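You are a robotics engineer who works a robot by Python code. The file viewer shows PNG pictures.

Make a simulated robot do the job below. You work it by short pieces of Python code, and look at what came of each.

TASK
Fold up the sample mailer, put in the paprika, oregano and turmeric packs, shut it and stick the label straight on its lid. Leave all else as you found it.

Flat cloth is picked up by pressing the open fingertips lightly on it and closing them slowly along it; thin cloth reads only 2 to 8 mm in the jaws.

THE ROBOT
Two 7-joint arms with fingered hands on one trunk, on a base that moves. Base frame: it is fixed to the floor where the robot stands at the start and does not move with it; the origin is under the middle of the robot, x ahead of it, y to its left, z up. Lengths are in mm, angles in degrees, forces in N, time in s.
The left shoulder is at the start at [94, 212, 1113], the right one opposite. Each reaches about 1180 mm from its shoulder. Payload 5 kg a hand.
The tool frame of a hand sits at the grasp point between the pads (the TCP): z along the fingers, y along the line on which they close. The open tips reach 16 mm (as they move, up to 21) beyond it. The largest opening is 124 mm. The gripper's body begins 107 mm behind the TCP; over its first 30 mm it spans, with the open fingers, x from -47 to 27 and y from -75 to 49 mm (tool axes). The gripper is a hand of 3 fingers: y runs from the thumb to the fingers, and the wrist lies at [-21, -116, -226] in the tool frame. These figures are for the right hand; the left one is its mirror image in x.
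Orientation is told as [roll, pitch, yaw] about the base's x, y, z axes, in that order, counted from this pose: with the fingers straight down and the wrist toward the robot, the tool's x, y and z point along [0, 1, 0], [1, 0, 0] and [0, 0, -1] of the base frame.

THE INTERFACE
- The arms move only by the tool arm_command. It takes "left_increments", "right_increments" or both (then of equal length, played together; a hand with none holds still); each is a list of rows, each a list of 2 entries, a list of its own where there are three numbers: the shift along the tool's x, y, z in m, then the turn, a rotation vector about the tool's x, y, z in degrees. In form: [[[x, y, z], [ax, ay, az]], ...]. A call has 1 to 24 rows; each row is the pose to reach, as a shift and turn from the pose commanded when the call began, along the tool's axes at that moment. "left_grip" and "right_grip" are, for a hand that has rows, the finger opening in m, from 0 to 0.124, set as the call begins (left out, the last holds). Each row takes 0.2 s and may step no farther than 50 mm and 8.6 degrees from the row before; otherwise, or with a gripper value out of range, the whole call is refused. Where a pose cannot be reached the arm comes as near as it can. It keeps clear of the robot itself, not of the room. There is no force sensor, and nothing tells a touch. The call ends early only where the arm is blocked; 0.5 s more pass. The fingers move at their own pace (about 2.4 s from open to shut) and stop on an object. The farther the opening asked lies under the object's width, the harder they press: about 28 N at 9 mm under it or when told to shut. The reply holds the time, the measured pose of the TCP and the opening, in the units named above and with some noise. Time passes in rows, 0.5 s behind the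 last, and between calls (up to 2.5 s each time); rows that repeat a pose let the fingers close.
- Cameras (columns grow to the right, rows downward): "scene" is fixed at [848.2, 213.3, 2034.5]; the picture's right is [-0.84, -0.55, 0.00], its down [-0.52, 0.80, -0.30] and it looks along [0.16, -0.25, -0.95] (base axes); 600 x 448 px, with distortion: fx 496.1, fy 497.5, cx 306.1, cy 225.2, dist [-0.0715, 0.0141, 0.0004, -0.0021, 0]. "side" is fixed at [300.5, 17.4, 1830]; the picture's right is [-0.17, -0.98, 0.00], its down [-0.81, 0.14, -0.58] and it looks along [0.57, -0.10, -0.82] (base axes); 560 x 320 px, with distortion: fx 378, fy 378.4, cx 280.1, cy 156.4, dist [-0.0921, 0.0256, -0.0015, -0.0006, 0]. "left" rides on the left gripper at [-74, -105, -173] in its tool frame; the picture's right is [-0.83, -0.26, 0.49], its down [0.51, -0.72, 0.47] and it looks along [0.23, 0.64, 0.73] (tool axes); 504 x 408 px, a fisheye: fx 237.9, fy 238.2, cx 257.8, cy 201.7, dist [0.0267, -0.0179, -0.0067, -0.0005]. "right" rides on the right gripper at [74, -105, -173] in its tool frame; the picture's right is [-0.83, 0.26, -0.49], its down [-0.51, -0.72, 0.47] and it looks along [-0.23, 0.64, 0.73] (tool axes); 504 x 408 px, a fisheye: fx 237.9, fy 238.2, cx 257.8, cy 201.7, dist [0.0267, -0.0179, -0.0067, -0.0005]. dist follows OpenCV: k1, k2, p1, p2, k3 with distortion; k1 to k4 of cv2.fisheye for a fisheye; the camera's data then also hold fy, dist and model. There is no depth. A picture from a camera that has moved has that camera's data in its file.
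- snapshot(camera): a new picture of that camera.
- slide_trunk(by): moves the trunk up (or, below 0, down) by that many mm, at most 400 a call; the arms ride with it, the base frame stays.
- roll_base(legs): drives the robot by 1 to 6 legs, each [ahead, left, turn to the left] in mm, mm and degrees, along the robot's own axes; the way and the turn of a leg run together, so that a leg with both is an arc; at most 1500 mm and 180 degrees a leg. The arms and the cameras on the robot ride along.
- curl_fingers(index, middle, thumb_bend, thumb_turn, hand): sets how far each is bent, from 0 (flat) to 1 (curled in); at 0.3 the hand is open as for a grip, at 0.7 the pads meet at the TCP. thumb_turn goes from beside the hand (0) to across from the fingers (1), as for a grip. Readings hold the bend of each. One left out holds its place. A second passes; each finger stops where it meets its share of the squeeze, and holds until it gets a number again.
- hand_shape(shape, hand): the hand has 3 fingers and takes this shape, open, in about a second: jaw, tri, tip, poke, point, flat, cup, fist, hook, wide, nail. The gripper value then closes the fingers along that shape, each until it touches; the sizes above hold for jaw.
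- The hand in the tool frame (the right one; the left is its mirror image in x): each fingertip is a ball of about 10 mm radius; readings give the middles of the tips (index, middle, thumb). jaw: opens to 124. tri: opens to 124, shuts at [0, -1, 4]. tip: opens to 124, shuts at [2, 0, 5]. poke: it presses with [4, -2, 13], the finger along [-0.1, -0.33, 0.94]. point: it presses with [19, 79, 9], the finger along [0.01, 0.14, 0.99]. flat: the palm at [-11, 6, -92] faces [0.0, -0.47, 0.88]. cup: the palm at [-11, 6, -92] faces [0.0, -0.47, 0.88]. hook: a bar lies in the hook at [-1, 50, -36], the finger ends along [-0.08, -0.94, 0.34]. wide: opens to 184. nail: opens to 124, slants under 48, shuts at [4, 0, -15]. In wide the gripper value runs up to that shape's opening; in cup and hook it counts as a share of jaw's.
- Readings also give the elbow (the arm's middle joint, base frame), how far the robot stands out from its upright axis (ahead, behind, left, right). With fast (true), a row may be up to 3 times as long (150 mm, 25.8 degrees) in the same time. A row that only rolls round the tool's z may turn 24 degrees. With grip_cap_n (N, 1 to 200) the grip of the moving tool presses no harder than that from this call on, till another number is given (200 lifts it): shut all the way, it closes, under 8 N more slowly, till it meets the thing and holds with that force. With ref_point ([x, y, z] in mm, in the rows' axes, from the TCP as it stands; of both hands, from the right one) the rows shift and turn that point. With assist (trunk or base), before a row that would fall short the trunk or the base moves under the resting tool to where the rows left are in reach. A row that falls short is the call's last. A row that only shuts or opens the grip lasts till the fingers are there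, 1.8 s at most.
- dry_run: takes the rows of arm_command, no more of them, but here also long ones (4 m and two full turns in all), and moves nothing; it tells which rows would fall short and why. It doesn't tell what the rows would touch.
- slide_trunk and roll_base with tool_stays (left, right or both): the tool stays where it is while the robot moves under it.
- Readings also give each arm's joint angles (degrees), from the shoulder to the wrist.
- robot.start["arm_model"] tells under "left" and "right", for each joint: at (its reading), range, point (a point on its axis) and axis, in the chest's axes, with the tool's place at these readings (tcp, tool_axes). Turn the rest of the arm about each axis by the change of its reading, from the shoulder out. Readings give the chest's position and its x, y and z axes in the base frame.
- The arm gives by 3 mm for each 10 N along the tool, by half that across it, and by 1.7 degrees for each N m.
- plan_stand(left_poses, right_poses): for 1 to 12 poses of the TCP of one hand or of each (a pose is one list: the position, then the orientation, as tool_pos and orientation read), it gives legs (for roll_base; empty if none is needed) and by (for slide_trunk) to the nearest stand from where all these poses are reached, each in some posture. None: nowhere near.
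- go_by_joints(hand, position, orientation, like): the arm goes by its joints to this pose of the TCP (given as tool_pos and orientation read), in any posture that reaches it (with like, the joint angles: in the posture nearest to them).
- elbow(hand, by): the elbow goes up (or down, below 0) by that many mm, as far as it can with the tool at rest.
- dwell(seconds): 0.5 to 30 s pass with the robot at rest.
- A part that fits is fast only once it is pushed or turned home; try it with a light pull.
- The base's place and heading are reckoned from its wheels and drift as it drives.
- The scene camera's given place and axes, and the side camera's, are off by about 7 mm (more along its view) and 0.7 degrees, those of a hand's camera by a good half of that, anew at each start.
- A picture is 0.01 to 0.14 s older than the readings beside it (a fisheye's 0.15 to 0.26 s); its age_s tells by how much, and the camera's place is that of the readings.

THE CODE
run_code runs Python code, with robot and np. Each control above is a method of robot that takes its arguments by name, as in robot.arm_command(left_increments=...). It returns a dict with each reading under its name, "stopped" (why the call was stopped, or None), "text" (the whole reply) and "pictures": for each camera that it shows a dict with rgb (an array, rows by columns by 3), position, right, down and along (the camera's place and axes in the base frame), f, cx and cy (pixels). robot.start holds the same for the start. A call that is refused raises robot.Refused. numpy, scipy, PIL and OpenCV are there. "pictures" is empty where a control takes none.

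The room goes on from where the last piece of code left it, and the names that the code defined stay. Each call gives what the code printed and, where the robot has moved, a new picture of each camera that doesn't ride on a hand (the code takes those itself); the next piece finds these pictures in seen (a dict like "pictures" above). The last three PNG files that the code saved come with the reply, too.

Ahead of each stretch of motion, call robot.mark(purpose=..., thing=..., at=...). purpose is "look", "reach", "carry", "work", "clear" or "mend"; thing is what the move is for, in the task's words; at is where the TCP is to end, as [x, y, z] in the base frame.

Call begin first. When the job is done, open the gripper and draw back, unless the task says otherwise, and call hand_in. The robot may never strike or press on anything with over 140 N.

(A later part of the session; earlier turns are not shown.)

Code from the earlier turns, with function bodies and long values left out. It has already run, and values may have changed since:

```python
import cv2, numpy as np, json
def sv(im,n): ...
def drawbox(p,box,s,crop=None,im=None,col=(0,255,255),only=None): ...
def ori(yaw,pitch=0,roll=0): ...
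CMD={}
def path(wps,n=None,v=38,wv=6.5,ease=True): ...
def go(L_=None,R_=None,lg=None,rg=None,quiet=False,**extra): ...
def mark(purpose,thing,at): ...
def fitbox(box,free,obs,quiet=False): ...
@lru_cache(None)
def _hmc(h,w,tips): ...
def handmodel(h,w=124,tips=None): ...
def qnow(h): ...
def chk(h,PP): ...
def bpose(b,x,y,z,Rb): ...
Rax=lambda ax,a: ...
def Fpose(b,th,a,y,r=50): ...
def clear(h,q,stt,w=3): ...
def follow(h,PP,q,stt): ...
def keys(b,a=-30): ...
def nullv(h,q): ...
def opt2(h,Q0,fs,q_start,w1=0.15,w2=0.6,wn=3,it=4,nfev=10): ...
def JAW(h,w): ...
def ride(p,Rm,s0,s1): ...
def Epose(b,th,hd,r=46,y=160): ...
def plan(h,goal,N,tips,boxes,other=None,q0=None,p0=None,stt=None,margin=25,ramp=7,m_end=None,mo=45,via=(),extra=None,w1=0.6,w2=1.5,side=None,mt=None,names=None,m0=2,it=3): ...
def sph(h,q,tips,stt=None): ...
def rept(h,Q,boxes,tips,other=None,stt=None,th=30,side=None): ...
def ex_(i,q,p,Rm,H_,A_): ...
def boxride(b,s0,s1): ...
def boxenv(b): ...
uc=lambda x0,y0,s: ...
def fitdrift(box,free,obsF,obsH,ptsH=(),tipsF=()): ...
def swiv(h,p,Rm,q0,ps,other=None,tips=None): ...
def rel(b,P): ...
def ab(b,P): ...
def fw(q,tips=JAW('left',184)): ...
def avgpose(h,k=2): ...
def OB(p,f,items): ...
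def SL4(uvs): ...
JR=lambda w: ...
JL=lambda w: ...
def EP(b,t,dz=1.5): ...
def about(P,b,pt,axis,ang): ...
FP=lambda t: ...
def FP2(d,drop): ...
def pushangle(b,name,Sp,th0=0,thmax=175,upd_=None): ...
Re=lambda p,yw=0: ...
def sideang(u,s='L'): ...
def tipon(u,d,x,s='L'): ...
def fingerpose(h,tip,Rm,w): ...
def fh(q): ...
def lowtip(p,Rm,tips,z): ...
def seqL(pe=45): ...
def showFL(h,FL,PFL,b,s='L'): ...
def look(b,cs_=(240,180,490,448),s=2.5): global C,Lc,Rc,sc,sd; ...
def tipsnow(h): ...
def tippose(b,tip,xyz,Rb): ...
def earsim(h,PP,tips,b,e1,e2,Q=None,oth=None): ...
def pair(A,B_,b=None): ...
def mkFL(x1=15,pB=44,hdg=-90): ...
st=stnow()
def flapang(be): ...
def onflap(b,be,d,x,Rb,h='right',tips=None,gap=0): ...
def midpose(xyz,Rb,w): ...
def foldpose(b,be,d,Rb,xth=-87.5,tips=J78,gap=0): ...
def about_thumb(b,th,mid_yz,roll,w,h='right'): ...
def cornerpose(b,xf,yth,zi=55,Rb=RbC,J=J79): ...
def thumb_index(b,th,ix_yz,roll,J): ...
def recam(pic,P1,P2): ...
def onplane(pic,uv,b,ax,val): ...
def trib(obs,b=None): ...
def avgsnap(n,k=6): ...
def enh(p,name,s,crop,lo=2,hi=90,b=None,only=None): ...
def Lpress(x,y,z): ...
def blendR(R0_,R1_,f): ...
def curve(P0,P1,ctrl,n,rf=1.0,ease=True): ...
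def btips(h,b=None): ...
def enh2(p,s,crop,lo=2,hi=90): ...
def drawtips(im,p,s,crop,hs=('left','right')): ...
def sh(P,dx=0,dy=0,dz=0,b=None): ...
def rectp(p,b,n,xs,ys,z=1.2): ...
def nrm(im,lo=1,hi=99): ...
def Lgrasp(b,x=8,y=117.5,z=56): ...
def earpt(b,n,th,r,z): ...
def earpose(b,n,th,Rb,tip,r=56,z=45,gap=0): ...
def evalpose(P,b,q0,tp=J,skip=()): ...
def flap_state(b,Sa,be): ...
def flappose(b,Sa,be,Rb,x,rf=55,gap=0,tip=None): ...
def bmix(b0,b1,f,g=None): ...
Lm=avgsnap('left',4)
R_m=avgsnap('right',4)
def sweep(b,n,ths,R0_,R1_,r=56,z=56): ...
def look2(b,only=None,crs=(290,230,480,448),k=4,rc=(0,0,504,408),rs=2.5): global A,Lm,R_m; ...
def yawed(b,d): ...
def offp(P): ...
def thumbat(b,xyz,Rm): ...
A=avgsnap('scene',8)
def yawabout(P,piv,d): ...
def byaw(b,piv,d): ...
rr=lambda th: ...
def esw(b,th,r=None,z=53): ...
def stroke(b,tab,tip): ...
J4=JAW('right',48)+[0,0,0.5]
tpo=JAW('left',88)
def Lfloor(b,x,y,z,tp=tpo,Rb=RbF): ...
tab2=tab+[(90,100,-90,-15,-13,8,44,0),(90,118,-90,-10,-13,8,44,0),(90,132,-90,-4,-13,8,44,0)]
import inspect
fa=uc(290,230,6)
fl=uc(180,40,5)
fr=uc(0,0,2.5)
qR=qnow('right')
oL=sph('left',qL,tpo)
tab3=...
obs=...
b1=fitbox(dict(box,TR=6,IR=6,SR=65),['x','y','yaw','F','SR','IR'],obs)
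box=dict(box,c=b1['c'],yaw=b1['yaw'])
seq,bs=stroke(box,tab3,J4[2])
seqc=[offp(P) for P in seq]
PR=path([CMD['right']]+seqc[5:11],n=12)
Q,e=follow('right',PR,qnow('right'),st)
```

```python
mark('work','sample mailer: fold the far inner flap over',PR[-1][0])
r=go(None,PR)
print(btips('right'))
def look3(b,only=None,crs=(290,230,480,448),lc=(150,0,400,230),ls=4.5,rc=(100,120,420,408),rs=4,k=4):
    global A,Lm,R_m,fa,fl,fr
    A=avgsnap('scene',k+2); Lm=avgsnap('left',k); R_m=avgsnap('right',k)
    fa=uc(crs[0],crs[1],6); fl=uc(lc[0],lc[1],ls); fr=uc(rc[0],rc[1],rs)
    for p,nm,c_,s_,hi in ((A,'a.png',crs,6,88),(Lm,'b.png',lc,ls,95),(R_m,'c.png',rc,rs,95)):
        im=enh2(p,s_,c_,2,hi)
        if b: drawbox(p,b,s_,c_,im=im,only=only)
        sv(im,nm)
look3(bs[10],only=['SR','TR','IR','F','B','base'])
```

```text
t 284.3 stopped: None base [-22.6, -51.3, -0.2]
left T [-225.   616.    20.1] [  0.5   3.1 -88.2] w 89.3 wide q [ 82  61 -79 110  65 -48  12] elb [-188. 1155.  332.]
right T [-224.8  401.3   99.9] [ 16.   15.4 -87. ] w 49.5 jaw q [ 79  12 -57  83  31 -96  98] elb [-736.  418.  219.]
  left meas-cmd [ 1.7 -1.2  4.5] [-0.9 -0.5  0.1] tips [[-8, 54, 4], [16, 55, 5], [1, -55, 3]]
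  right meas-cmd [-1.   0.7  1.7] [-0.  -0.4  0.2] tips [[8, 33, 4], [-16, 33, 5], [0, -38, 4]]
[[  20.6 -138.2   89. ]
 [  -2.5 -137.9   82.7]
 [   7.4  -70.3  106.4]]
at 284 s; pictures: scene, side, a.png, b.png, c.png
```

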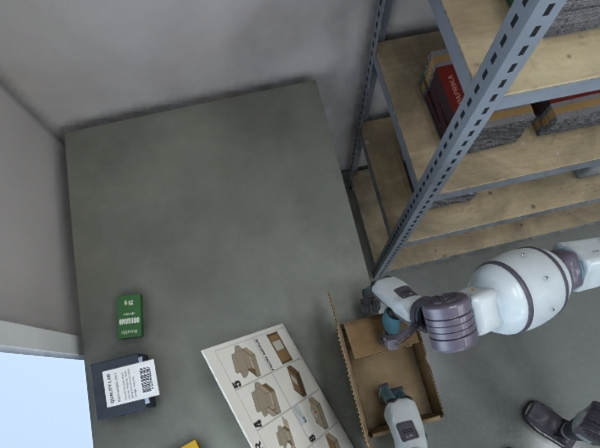

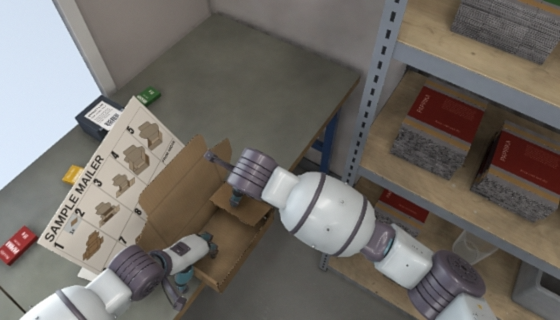

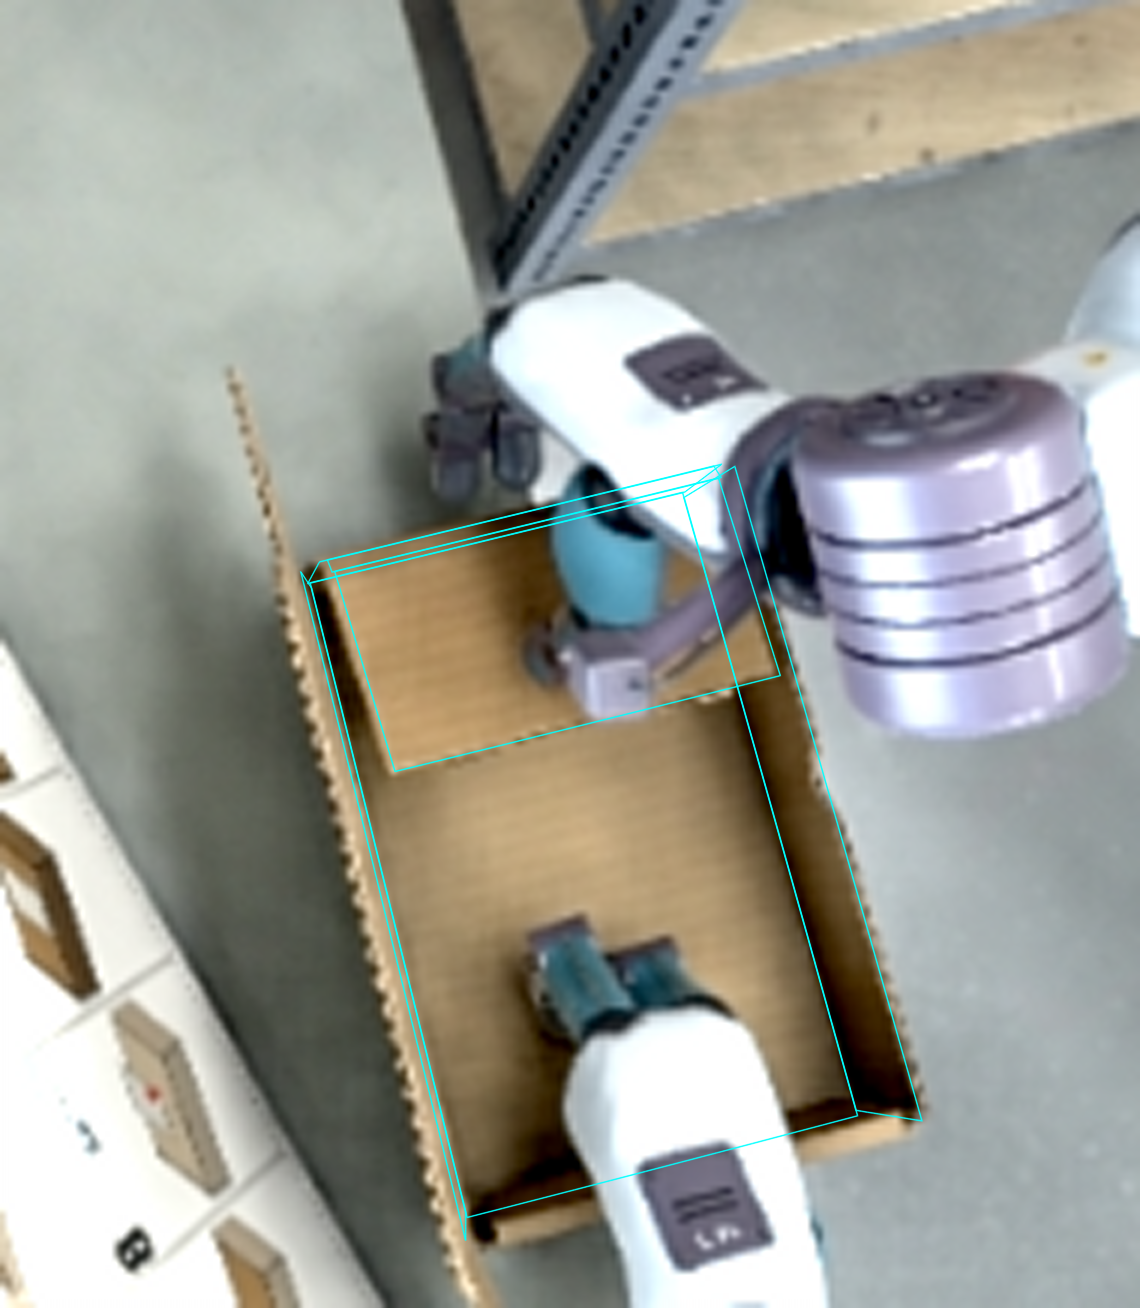

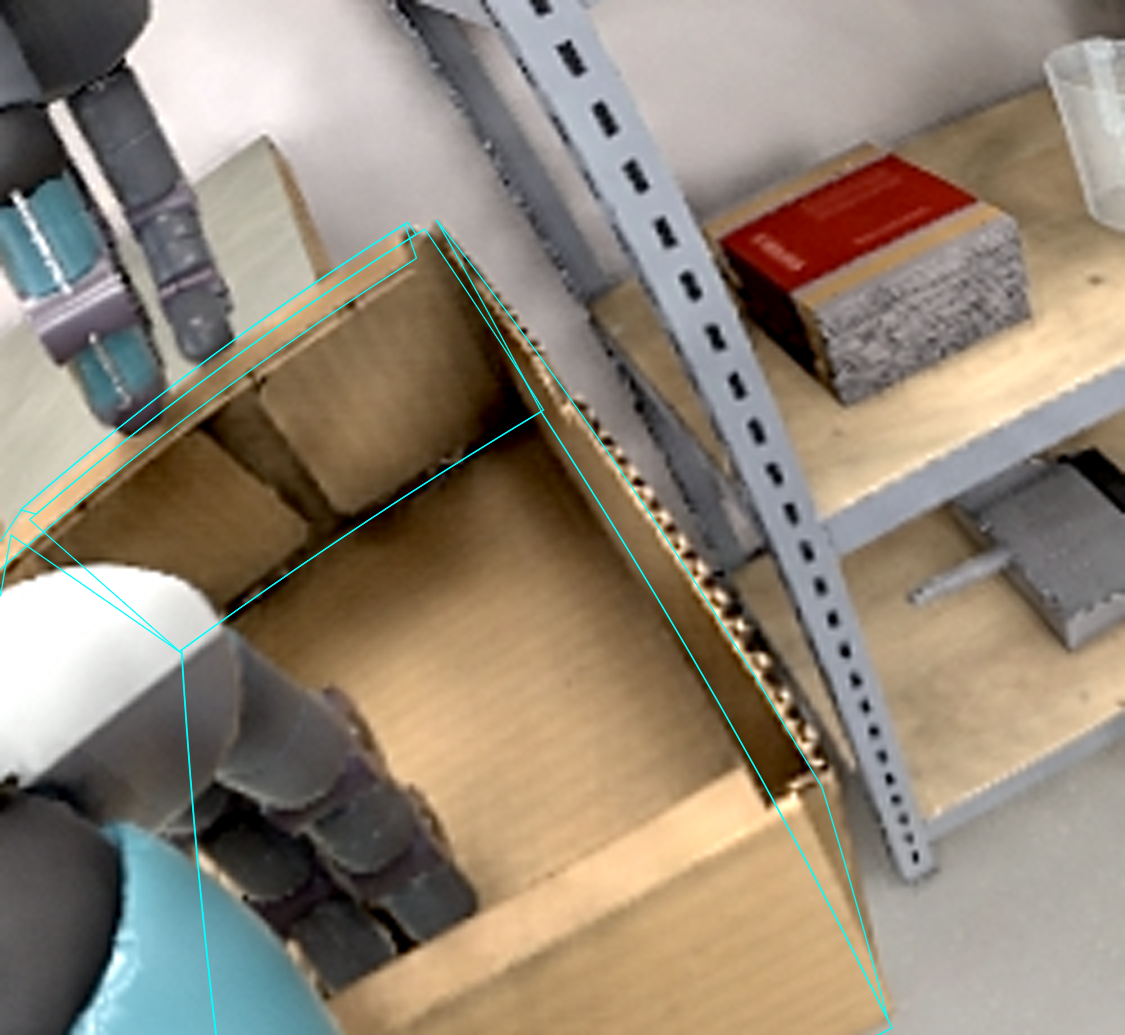

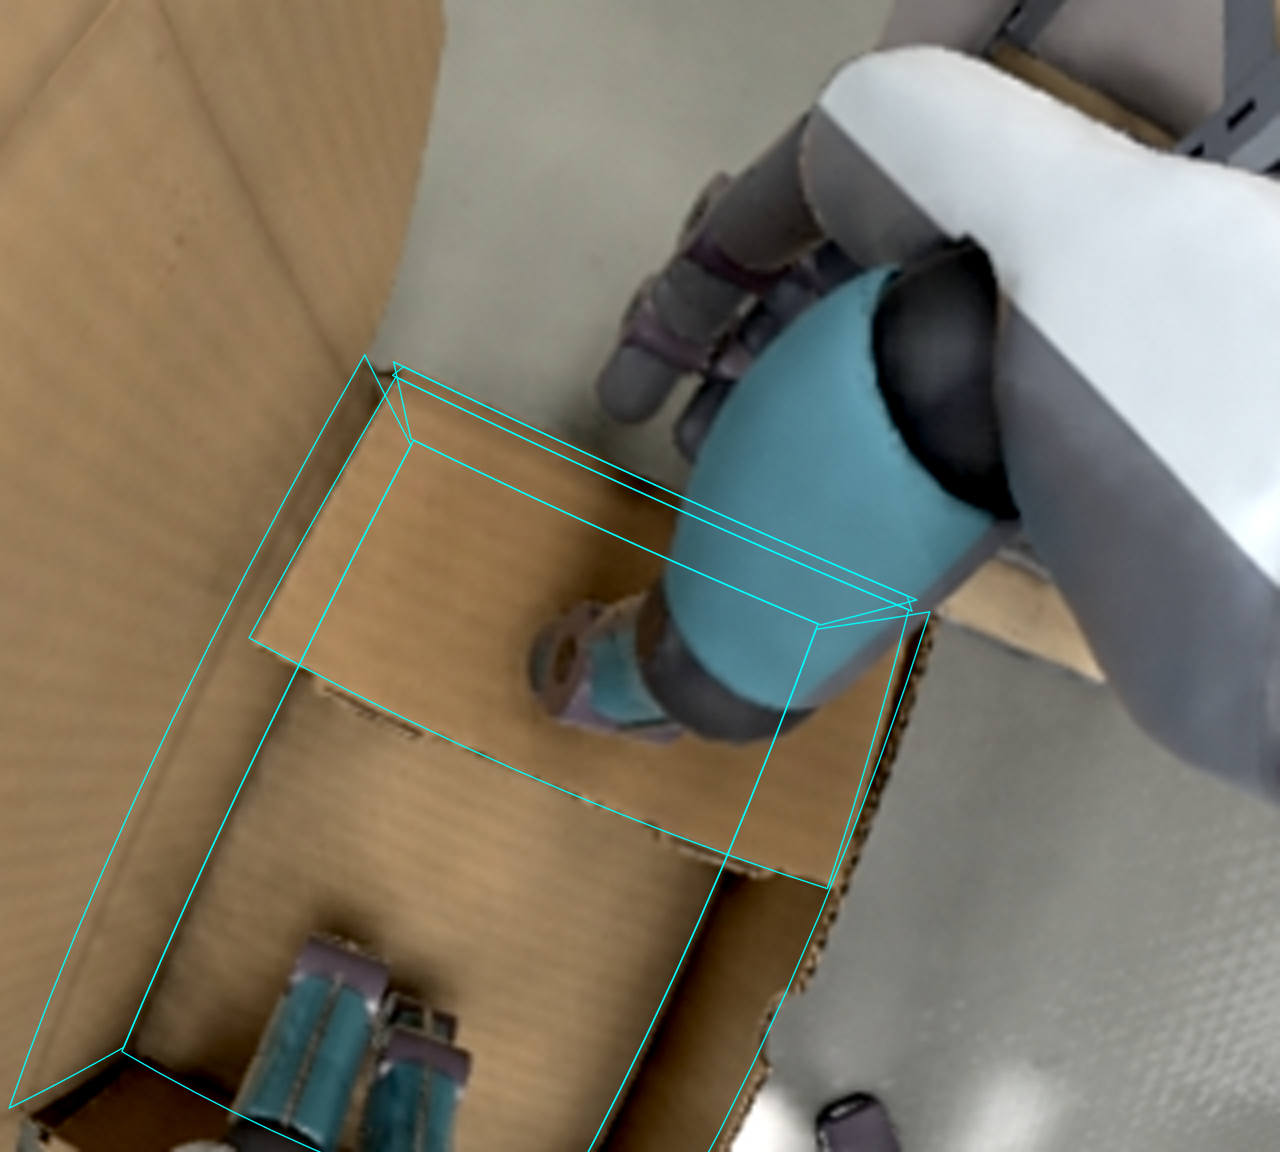

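```python
tab4=[(90,88,-90,-16,-14,7,44,0),(90,100,-90,-15,-13,8,44,0),(90,112,-90,-12,-13,8,44,0)]
seq4,bs4=stroke(box,tab4,J4[2]); PR=path([CMD['right']]+[offp(P) for P in seq4],n=6)
print(chk('right',PR))
r=go(None,PR)
print(btips('right'))
look3(bs4[-1],only=['SR','TR','IR','F','B','base'])
```

```text
(8, np.float64(1.2))
t 286.0 stopped: None base [-22.6, -51.3, -0.2]
left T [-225.2  615.9   20.2] [  0.4   3.1 -88.2] w 89.3 wide q [ 82  61 -79 110  65 -48  12] elb [-191. 1152.  334.]
right T [-224.3  406.4   73.9] [ 13.4  11.7 -88.7] w 47.1 jaw q [ 79  11 -61  82  28 -96  99] elb [-730.  427.  218.]
  left meas-cmd [ 1.5 -1.3  4.6] [-0.9 -0.4  0.1] tips [[-8, 54, 4], [16, 55, 5], [1, -55, 3]]
  right meas-cmd [-1.9 -0.1  4.1] [ 0.  -0.1  0.1] tips [[8, 33, 4], [-16, 33, 5], [0, -34, 4]]
[[  20.  -134.    64.7]
 [  -3.3 -133.6   59.3]
 [   8.8  -68.4   77.2]]
at 286 s; pictures: scene, side, a.png, b.png, c.png
```

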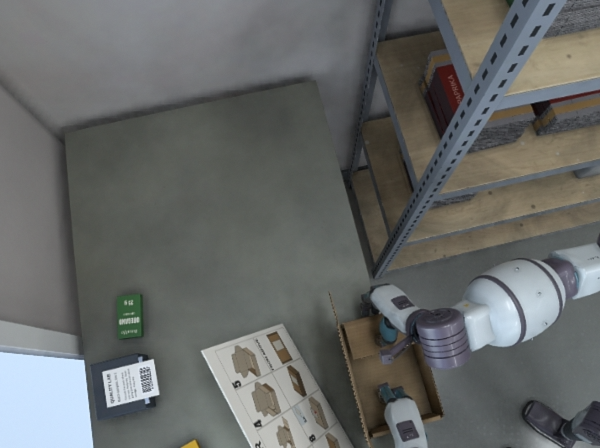

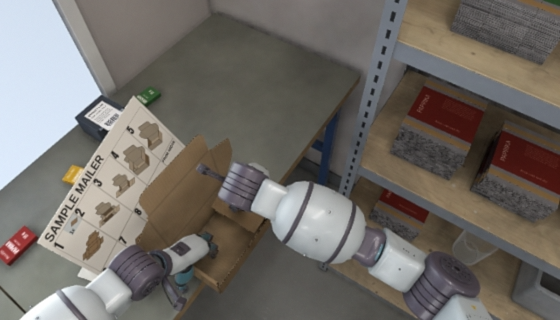

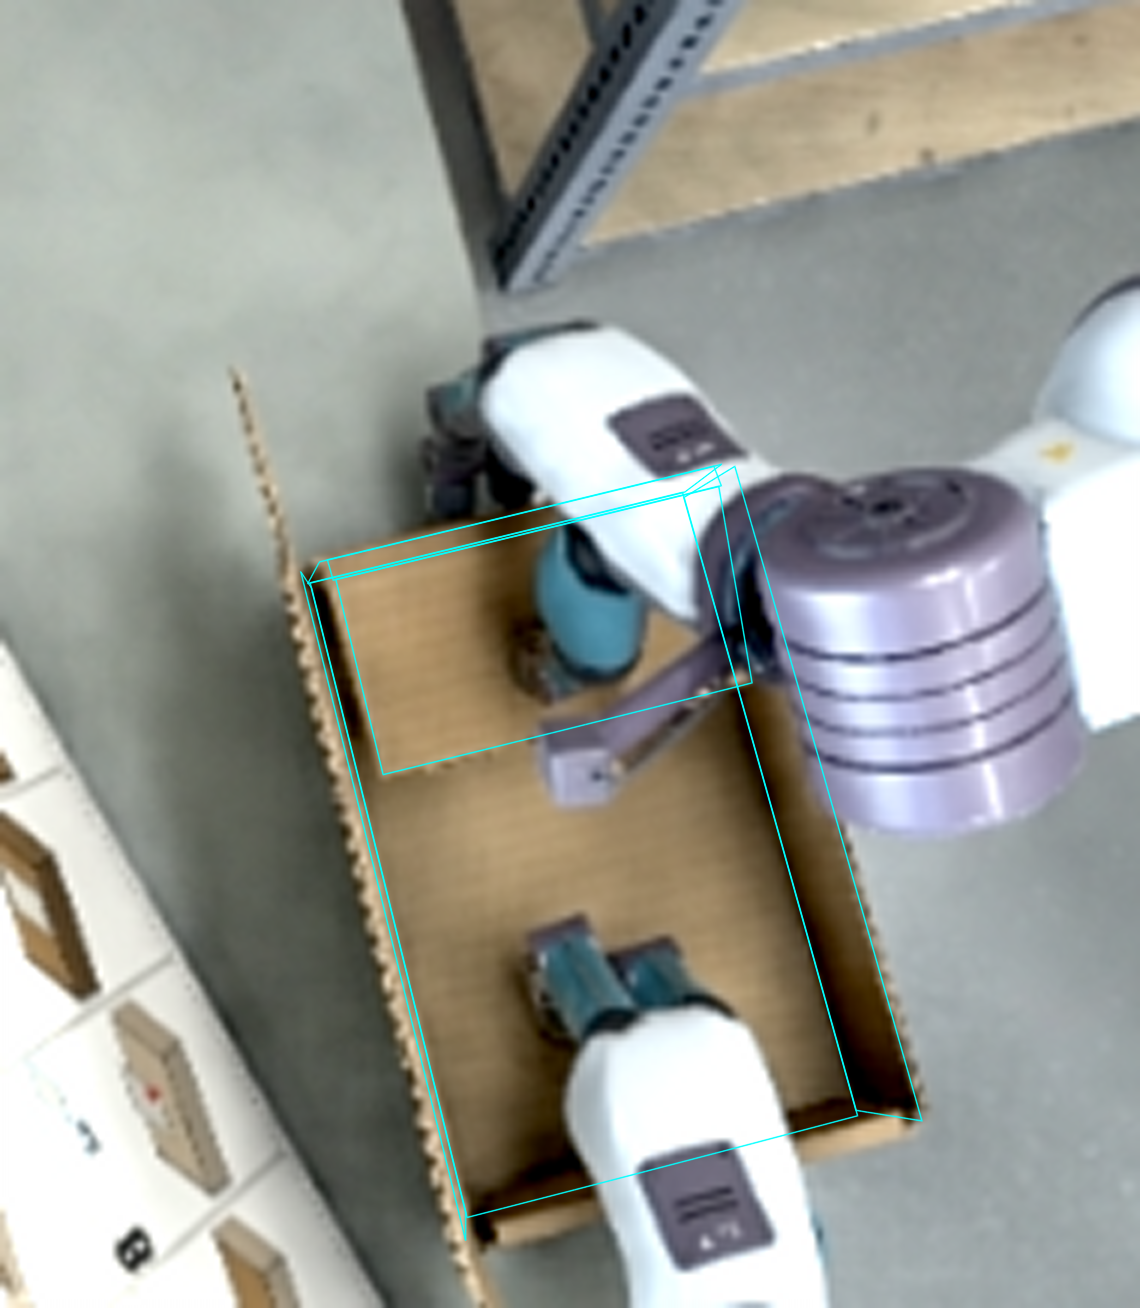

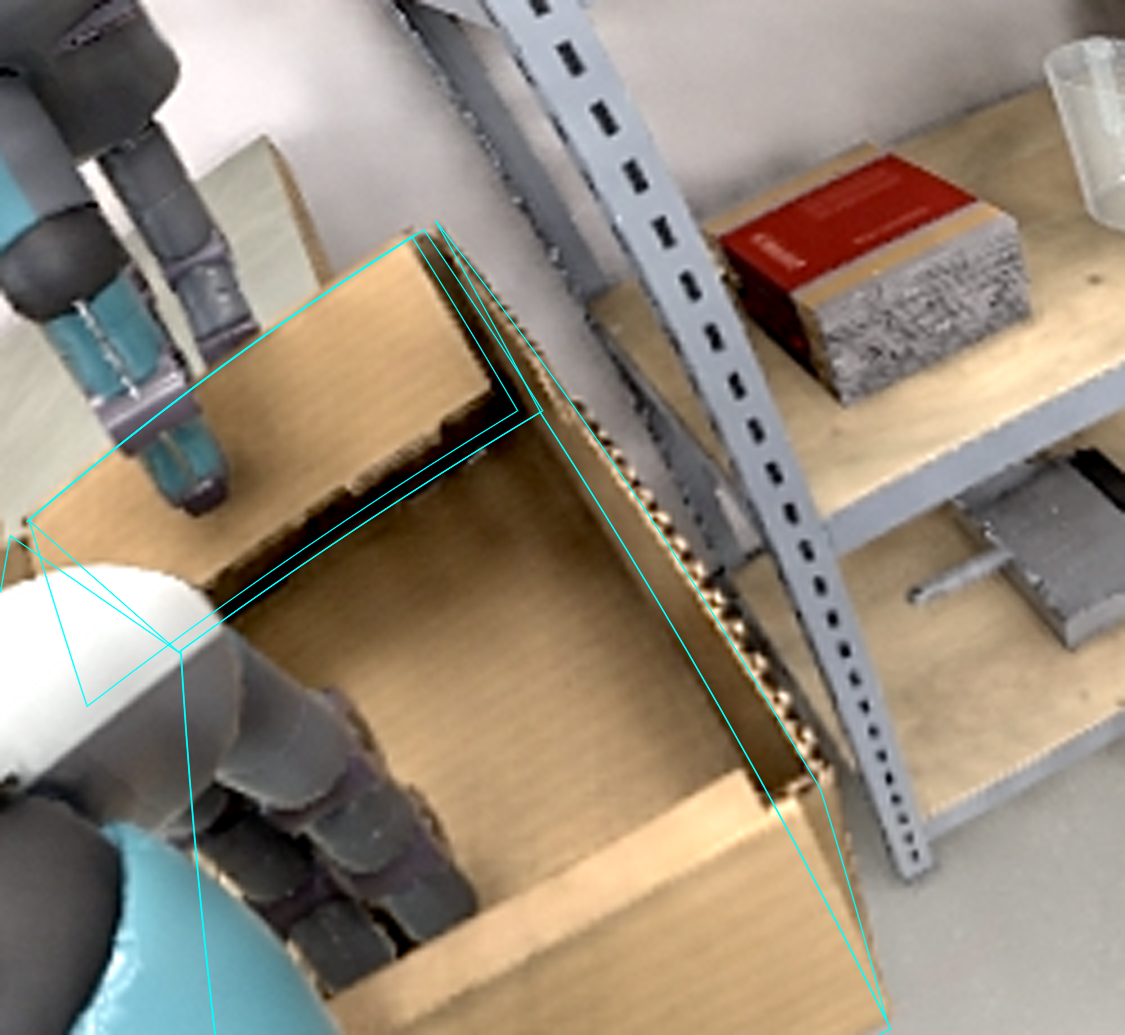

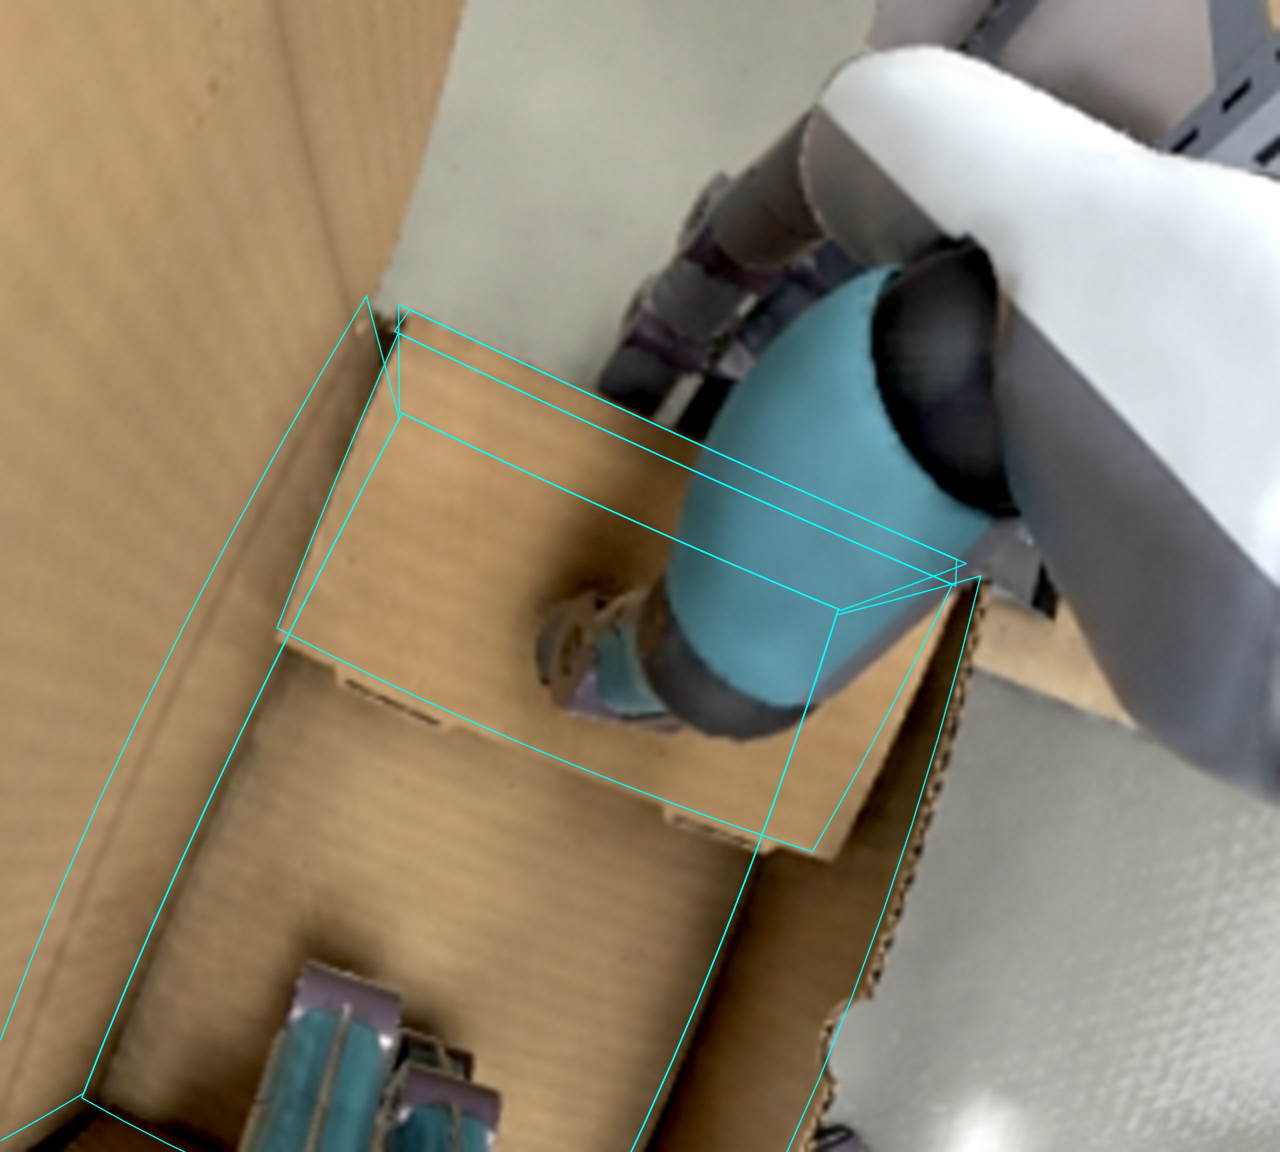

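```python
tab5=[(90,122,-90,-8,-13,8,49,0),(90,134,-90,-3,-13,8,55,0)]
seq5,bs5=stroke(box,tab5,J4[2])
for P in seq5: print([rel(box,(P[0]+P[1]@t,np.eye(3)))[0].round(1) for t in J4])
PR=path([CMD['right']]+[offp(P) for P in seq5],n=6)
Q,e=follow('right',PR,qnow('right'),st); oL=sph('left',qnow('left'),tpo); rept('right',Q[-2:],bs5[-1],J4,other=oL,th=30)
print(chk('right',PR))
```

```text
[array([  18.8, -131.5,   53.4]), array([  -5. , -131.9,   47.9]), array([  8. , -64.3,  62.7])]
[array([  17.4, -132.3,   43.9]), array([  -6.3, -132.7,   38.4]), array([  8. , -64.3,  47.5])]
0 [10, -99, 51] [78, 10, -66, 82, 20, -96, 103] table:30 oth:71 | eFR:5#19 eBR:4#13 SR:2#13 TR:17#12 IR:2#26
1 [10, -99, 48] [78, 10, -67, 82, 19, -96, 104] table:27 oth:69 | base:28#19 eFR:5#19 eBR:4#13 SR:2#13 TR:18#11 IR:-1#26
(4, np.float64(1.8))
at 286 s; pictures: none, as the robot has not moved
```

```python
r=go(None,PR)
print(btips('right'))
look3(bs5[-1],only=['SR','TR','IR','F','B','base'],lc=(130,20,300,180),ls=7,rc=(140,140,400,400),rs=4.5)
```

```text
t 287.6 stopped: None base [-22.6, -51.3, -0.2]
left T [-224.9  615.8   20.2] [  0.5   3.1 -88.2] w 89.3 wide q [ 82  61 -79 110  65 -48  12] elb [-191. 1152.  334.]
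right T [-224.1  410.    51.6] [ 13.    3.  -90.9] w 49.0 jaw q [ 78  10 -66  83  19 -97 104] elb [-723.  437.  209.]
  left meas-cmd [ 1.9 -1.4  4.6] [-0.9 -0.5  0.1] tips [[-8, 54, 4], [15, 54, 5], [1, -55, 3]]
  right meas-cmd [-0.6  0.7  3.5] [ 0.1  0.  -0. ] tips [[9, 34, 5], [-17, 34, 5], [1, -36, 2]]
[[  19.7 -132.6   46.5]
 [  -5.9 -132.1   41.1]
 [  10.2  -62.5   51.5]]
at 288 s; pictures: scene, side, a.png, b.png, c.png
```

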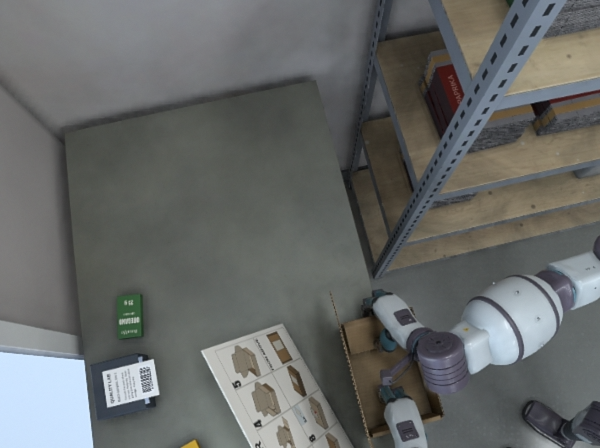

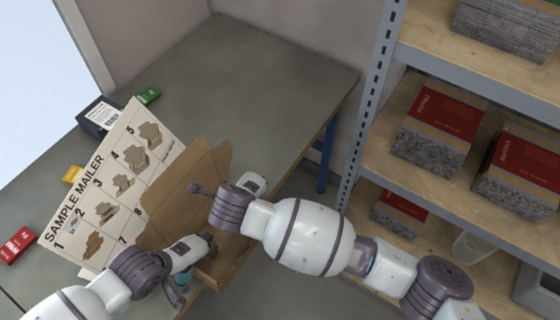

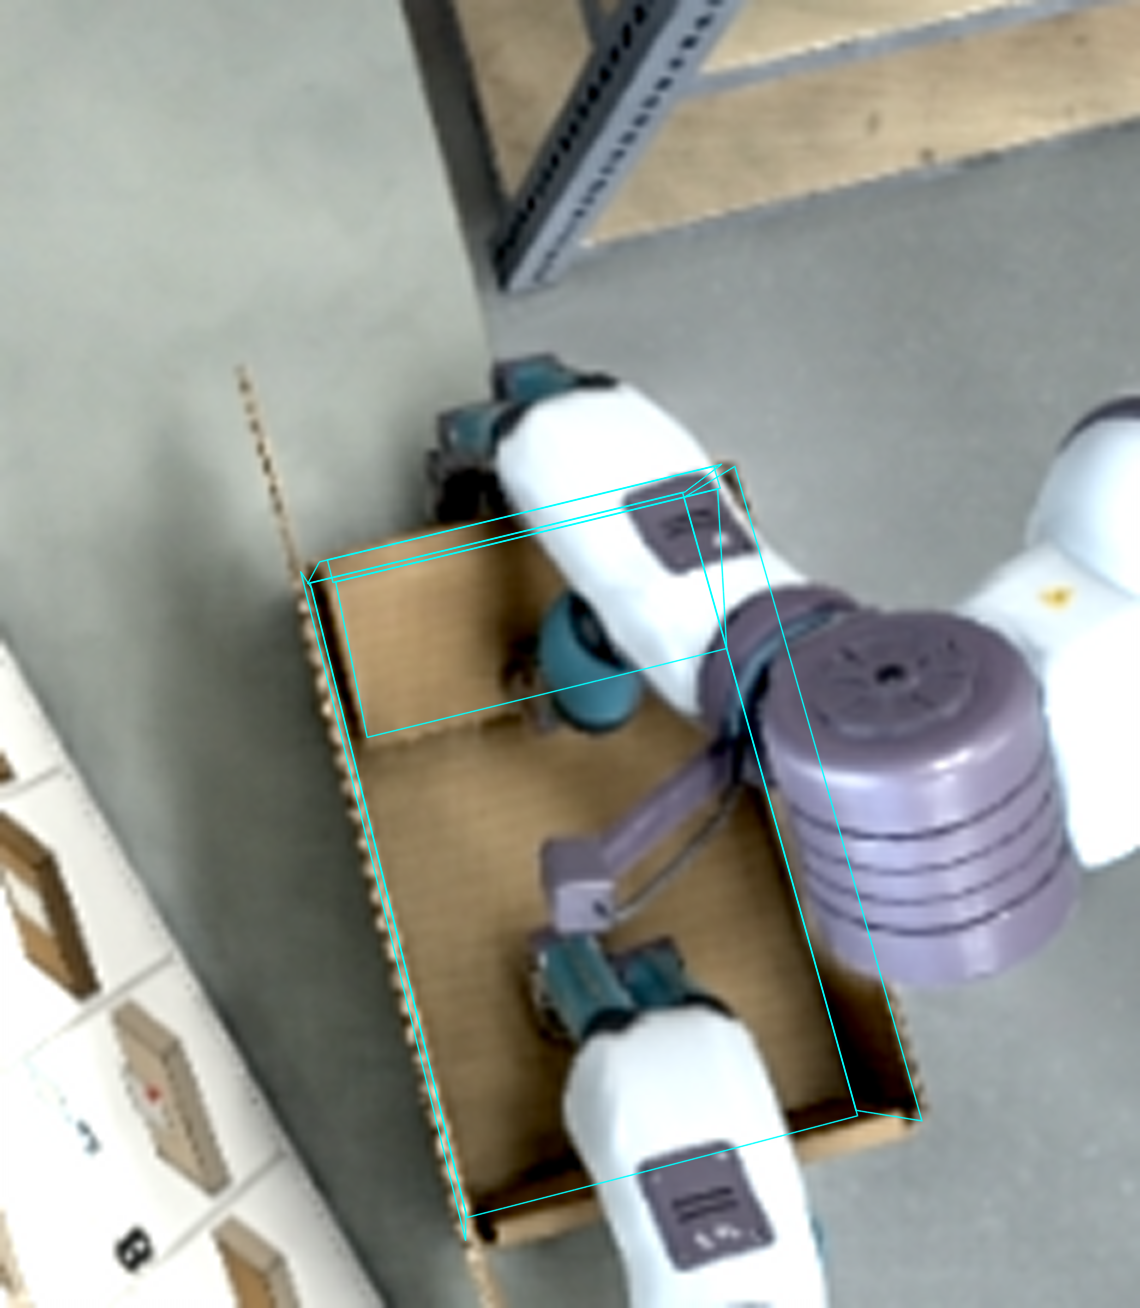

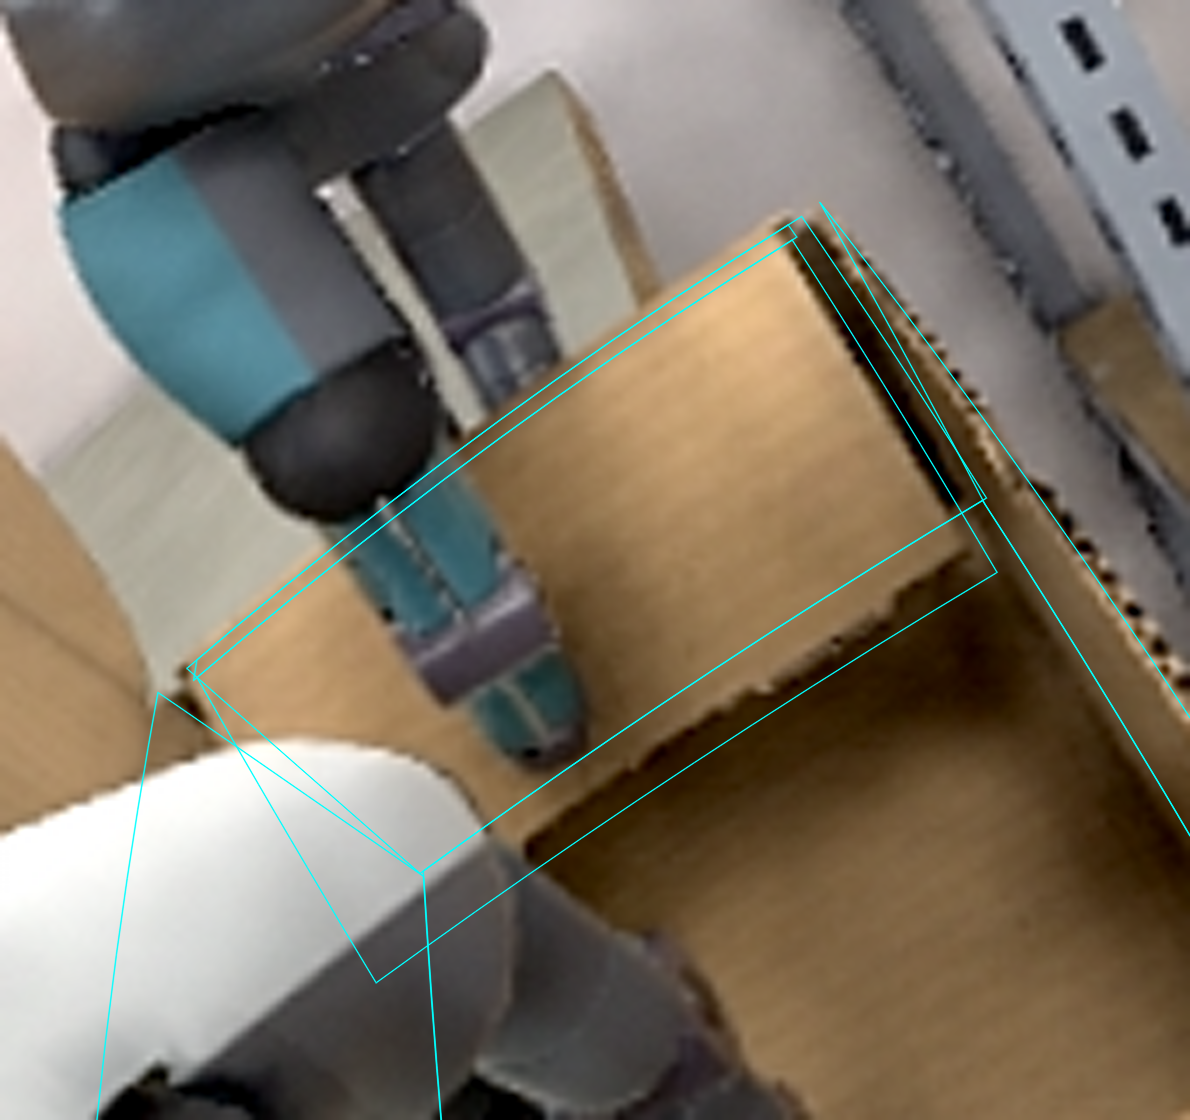

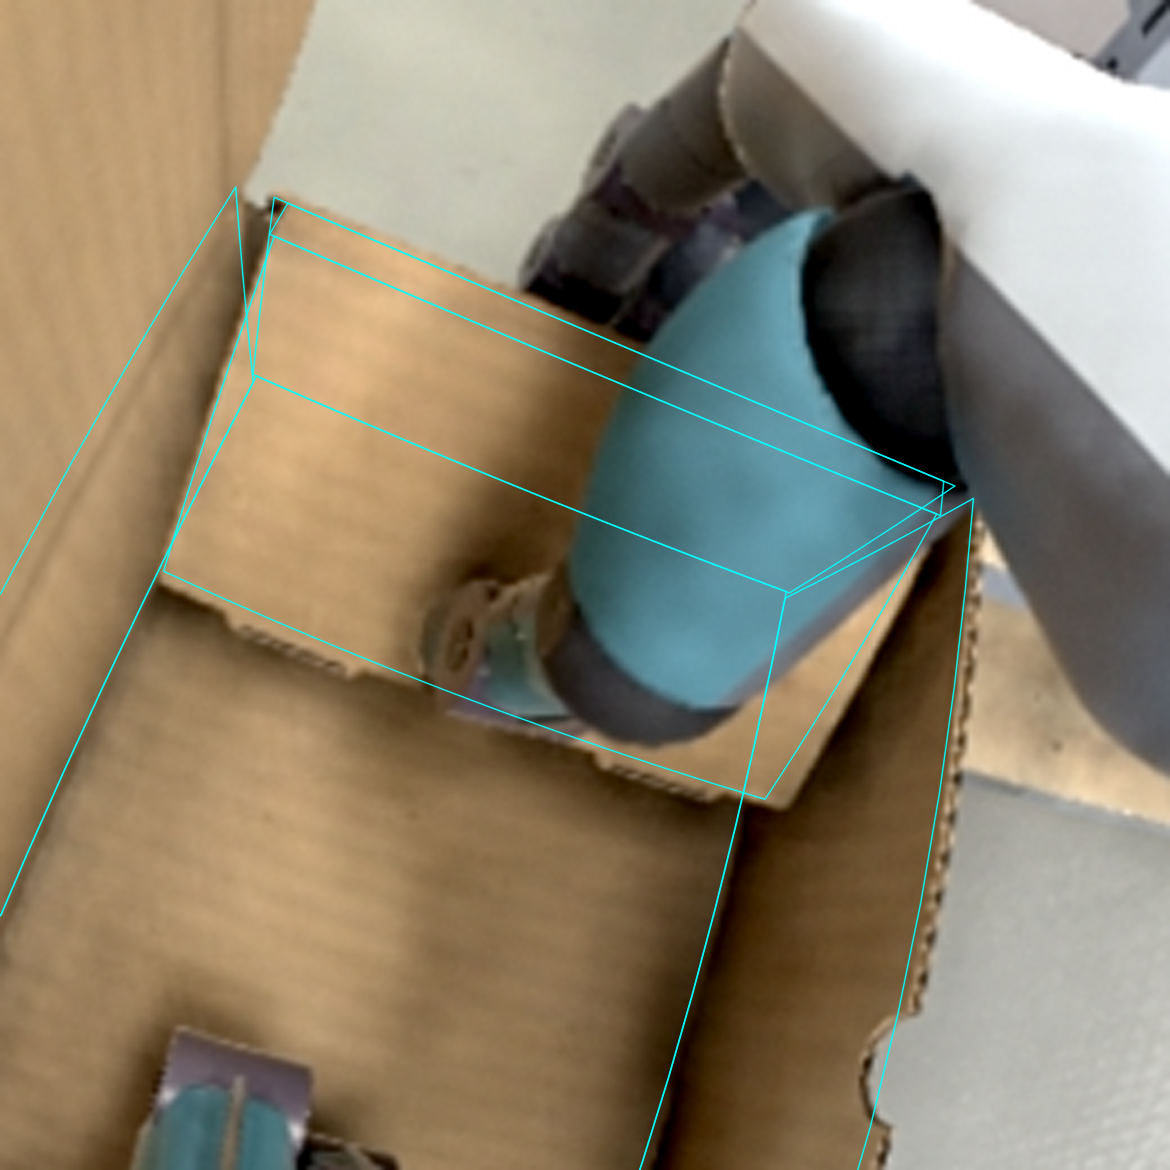

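```python
def Rpin(y,zth,pit=0,ro=-13,x=9.5,hd=-90,b=None): return offp(bpose(b or box,x,y,zth+3.9,ori(hd,pit,ro)))
print(rel(box,CMD['right'])[0], rel(box,Rpin(-99,45.5,-3))[0])
PR=[Rpin(-105,43,-2),Rpin(-110,40,-1),Rpin(-114,37.5,0),Rpin(-116.5,35,0)]+[Rpin(-117.5,z) for z in np.linspace(32.5,11,11)]
print(chk('right',PR))
Q,e=follow('right',PR,qnow('right'),st); rept('right',Q[-1:],dict(bs5[-1],TR=90,IR=90,B=88),JAW('right',8),other=oL,th=30)
mark('work','sample mailer: press the far inner flap home',PR[-1][0])
r=go(None,PR,rg=0)
print(btips('right'))
bC=dict(box,SR=90,TR=90,IR=90,eFR=90,eBR=90,F=88,B=88)
look3(bC,only=['SR','TR','IR','F','B','base'],lc=(130,20,300,180),ls=7,rc=(140,140,400,400),rs=4.5)
t_,r_=tipsnow('right'); print([rel(box,(x,np.eye(3)))[0].round(1) for x in t_])
```

```text
[ 10.13375149 -99.43759838  48.09094615] [ 12.01250248 -99.43281786  48.4       ]
(7, np.float64(1.0))
0 [12, -118, 14] [77, 10, -68, 78, 16, -93, 105] table:-5 oth:50 | base:-1#26 lid:16#6 tuck:20#6 eFR:6#19 eBR:3#13 SR:1#13 TR:10#22 IR:-2#26
t 291.2 stopped: None base [-22.6, -51.3, -0.2]
left T [-225.3  614.9   19.2] [  0.4   3.1 -88.3] w 89.3 wide q [ 82  61 -79 110  65 -48  11] elb [-193. 1154.  329.]
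right T [-223.3  392.7   27.1] [ 13.5   0.  -91.3] w 28.8 jaw q [ 78  10 -68  80  16 -94 105] elb [-730.  438.  203.]
  left meas-cmd [ 1.5 -2.3  3.6] [-0.9 -0.4  0. ] tips [[-8, 54, 4], [16, 53, 4], [1, -55, 3]]
  right meas-cmd [-1.2  2.  13.2] [-0.  -0.5  0.3] tips [[8, 18, 3], [-15, 21, 3], [1, -21, 2]]
[[  19.5 -133.7   25.9]
 [  -3.1 -136.8   20.9]
 [  12.2  -95.    25.2]]
[array([  17.8, -136. ,   15. ]), array([  -4.1, -137.6,    9. ]), array([ 11.1, -97. ,  14. ])]
at 291 s; pictures: scene, side, a.png, b.png, c.png
```

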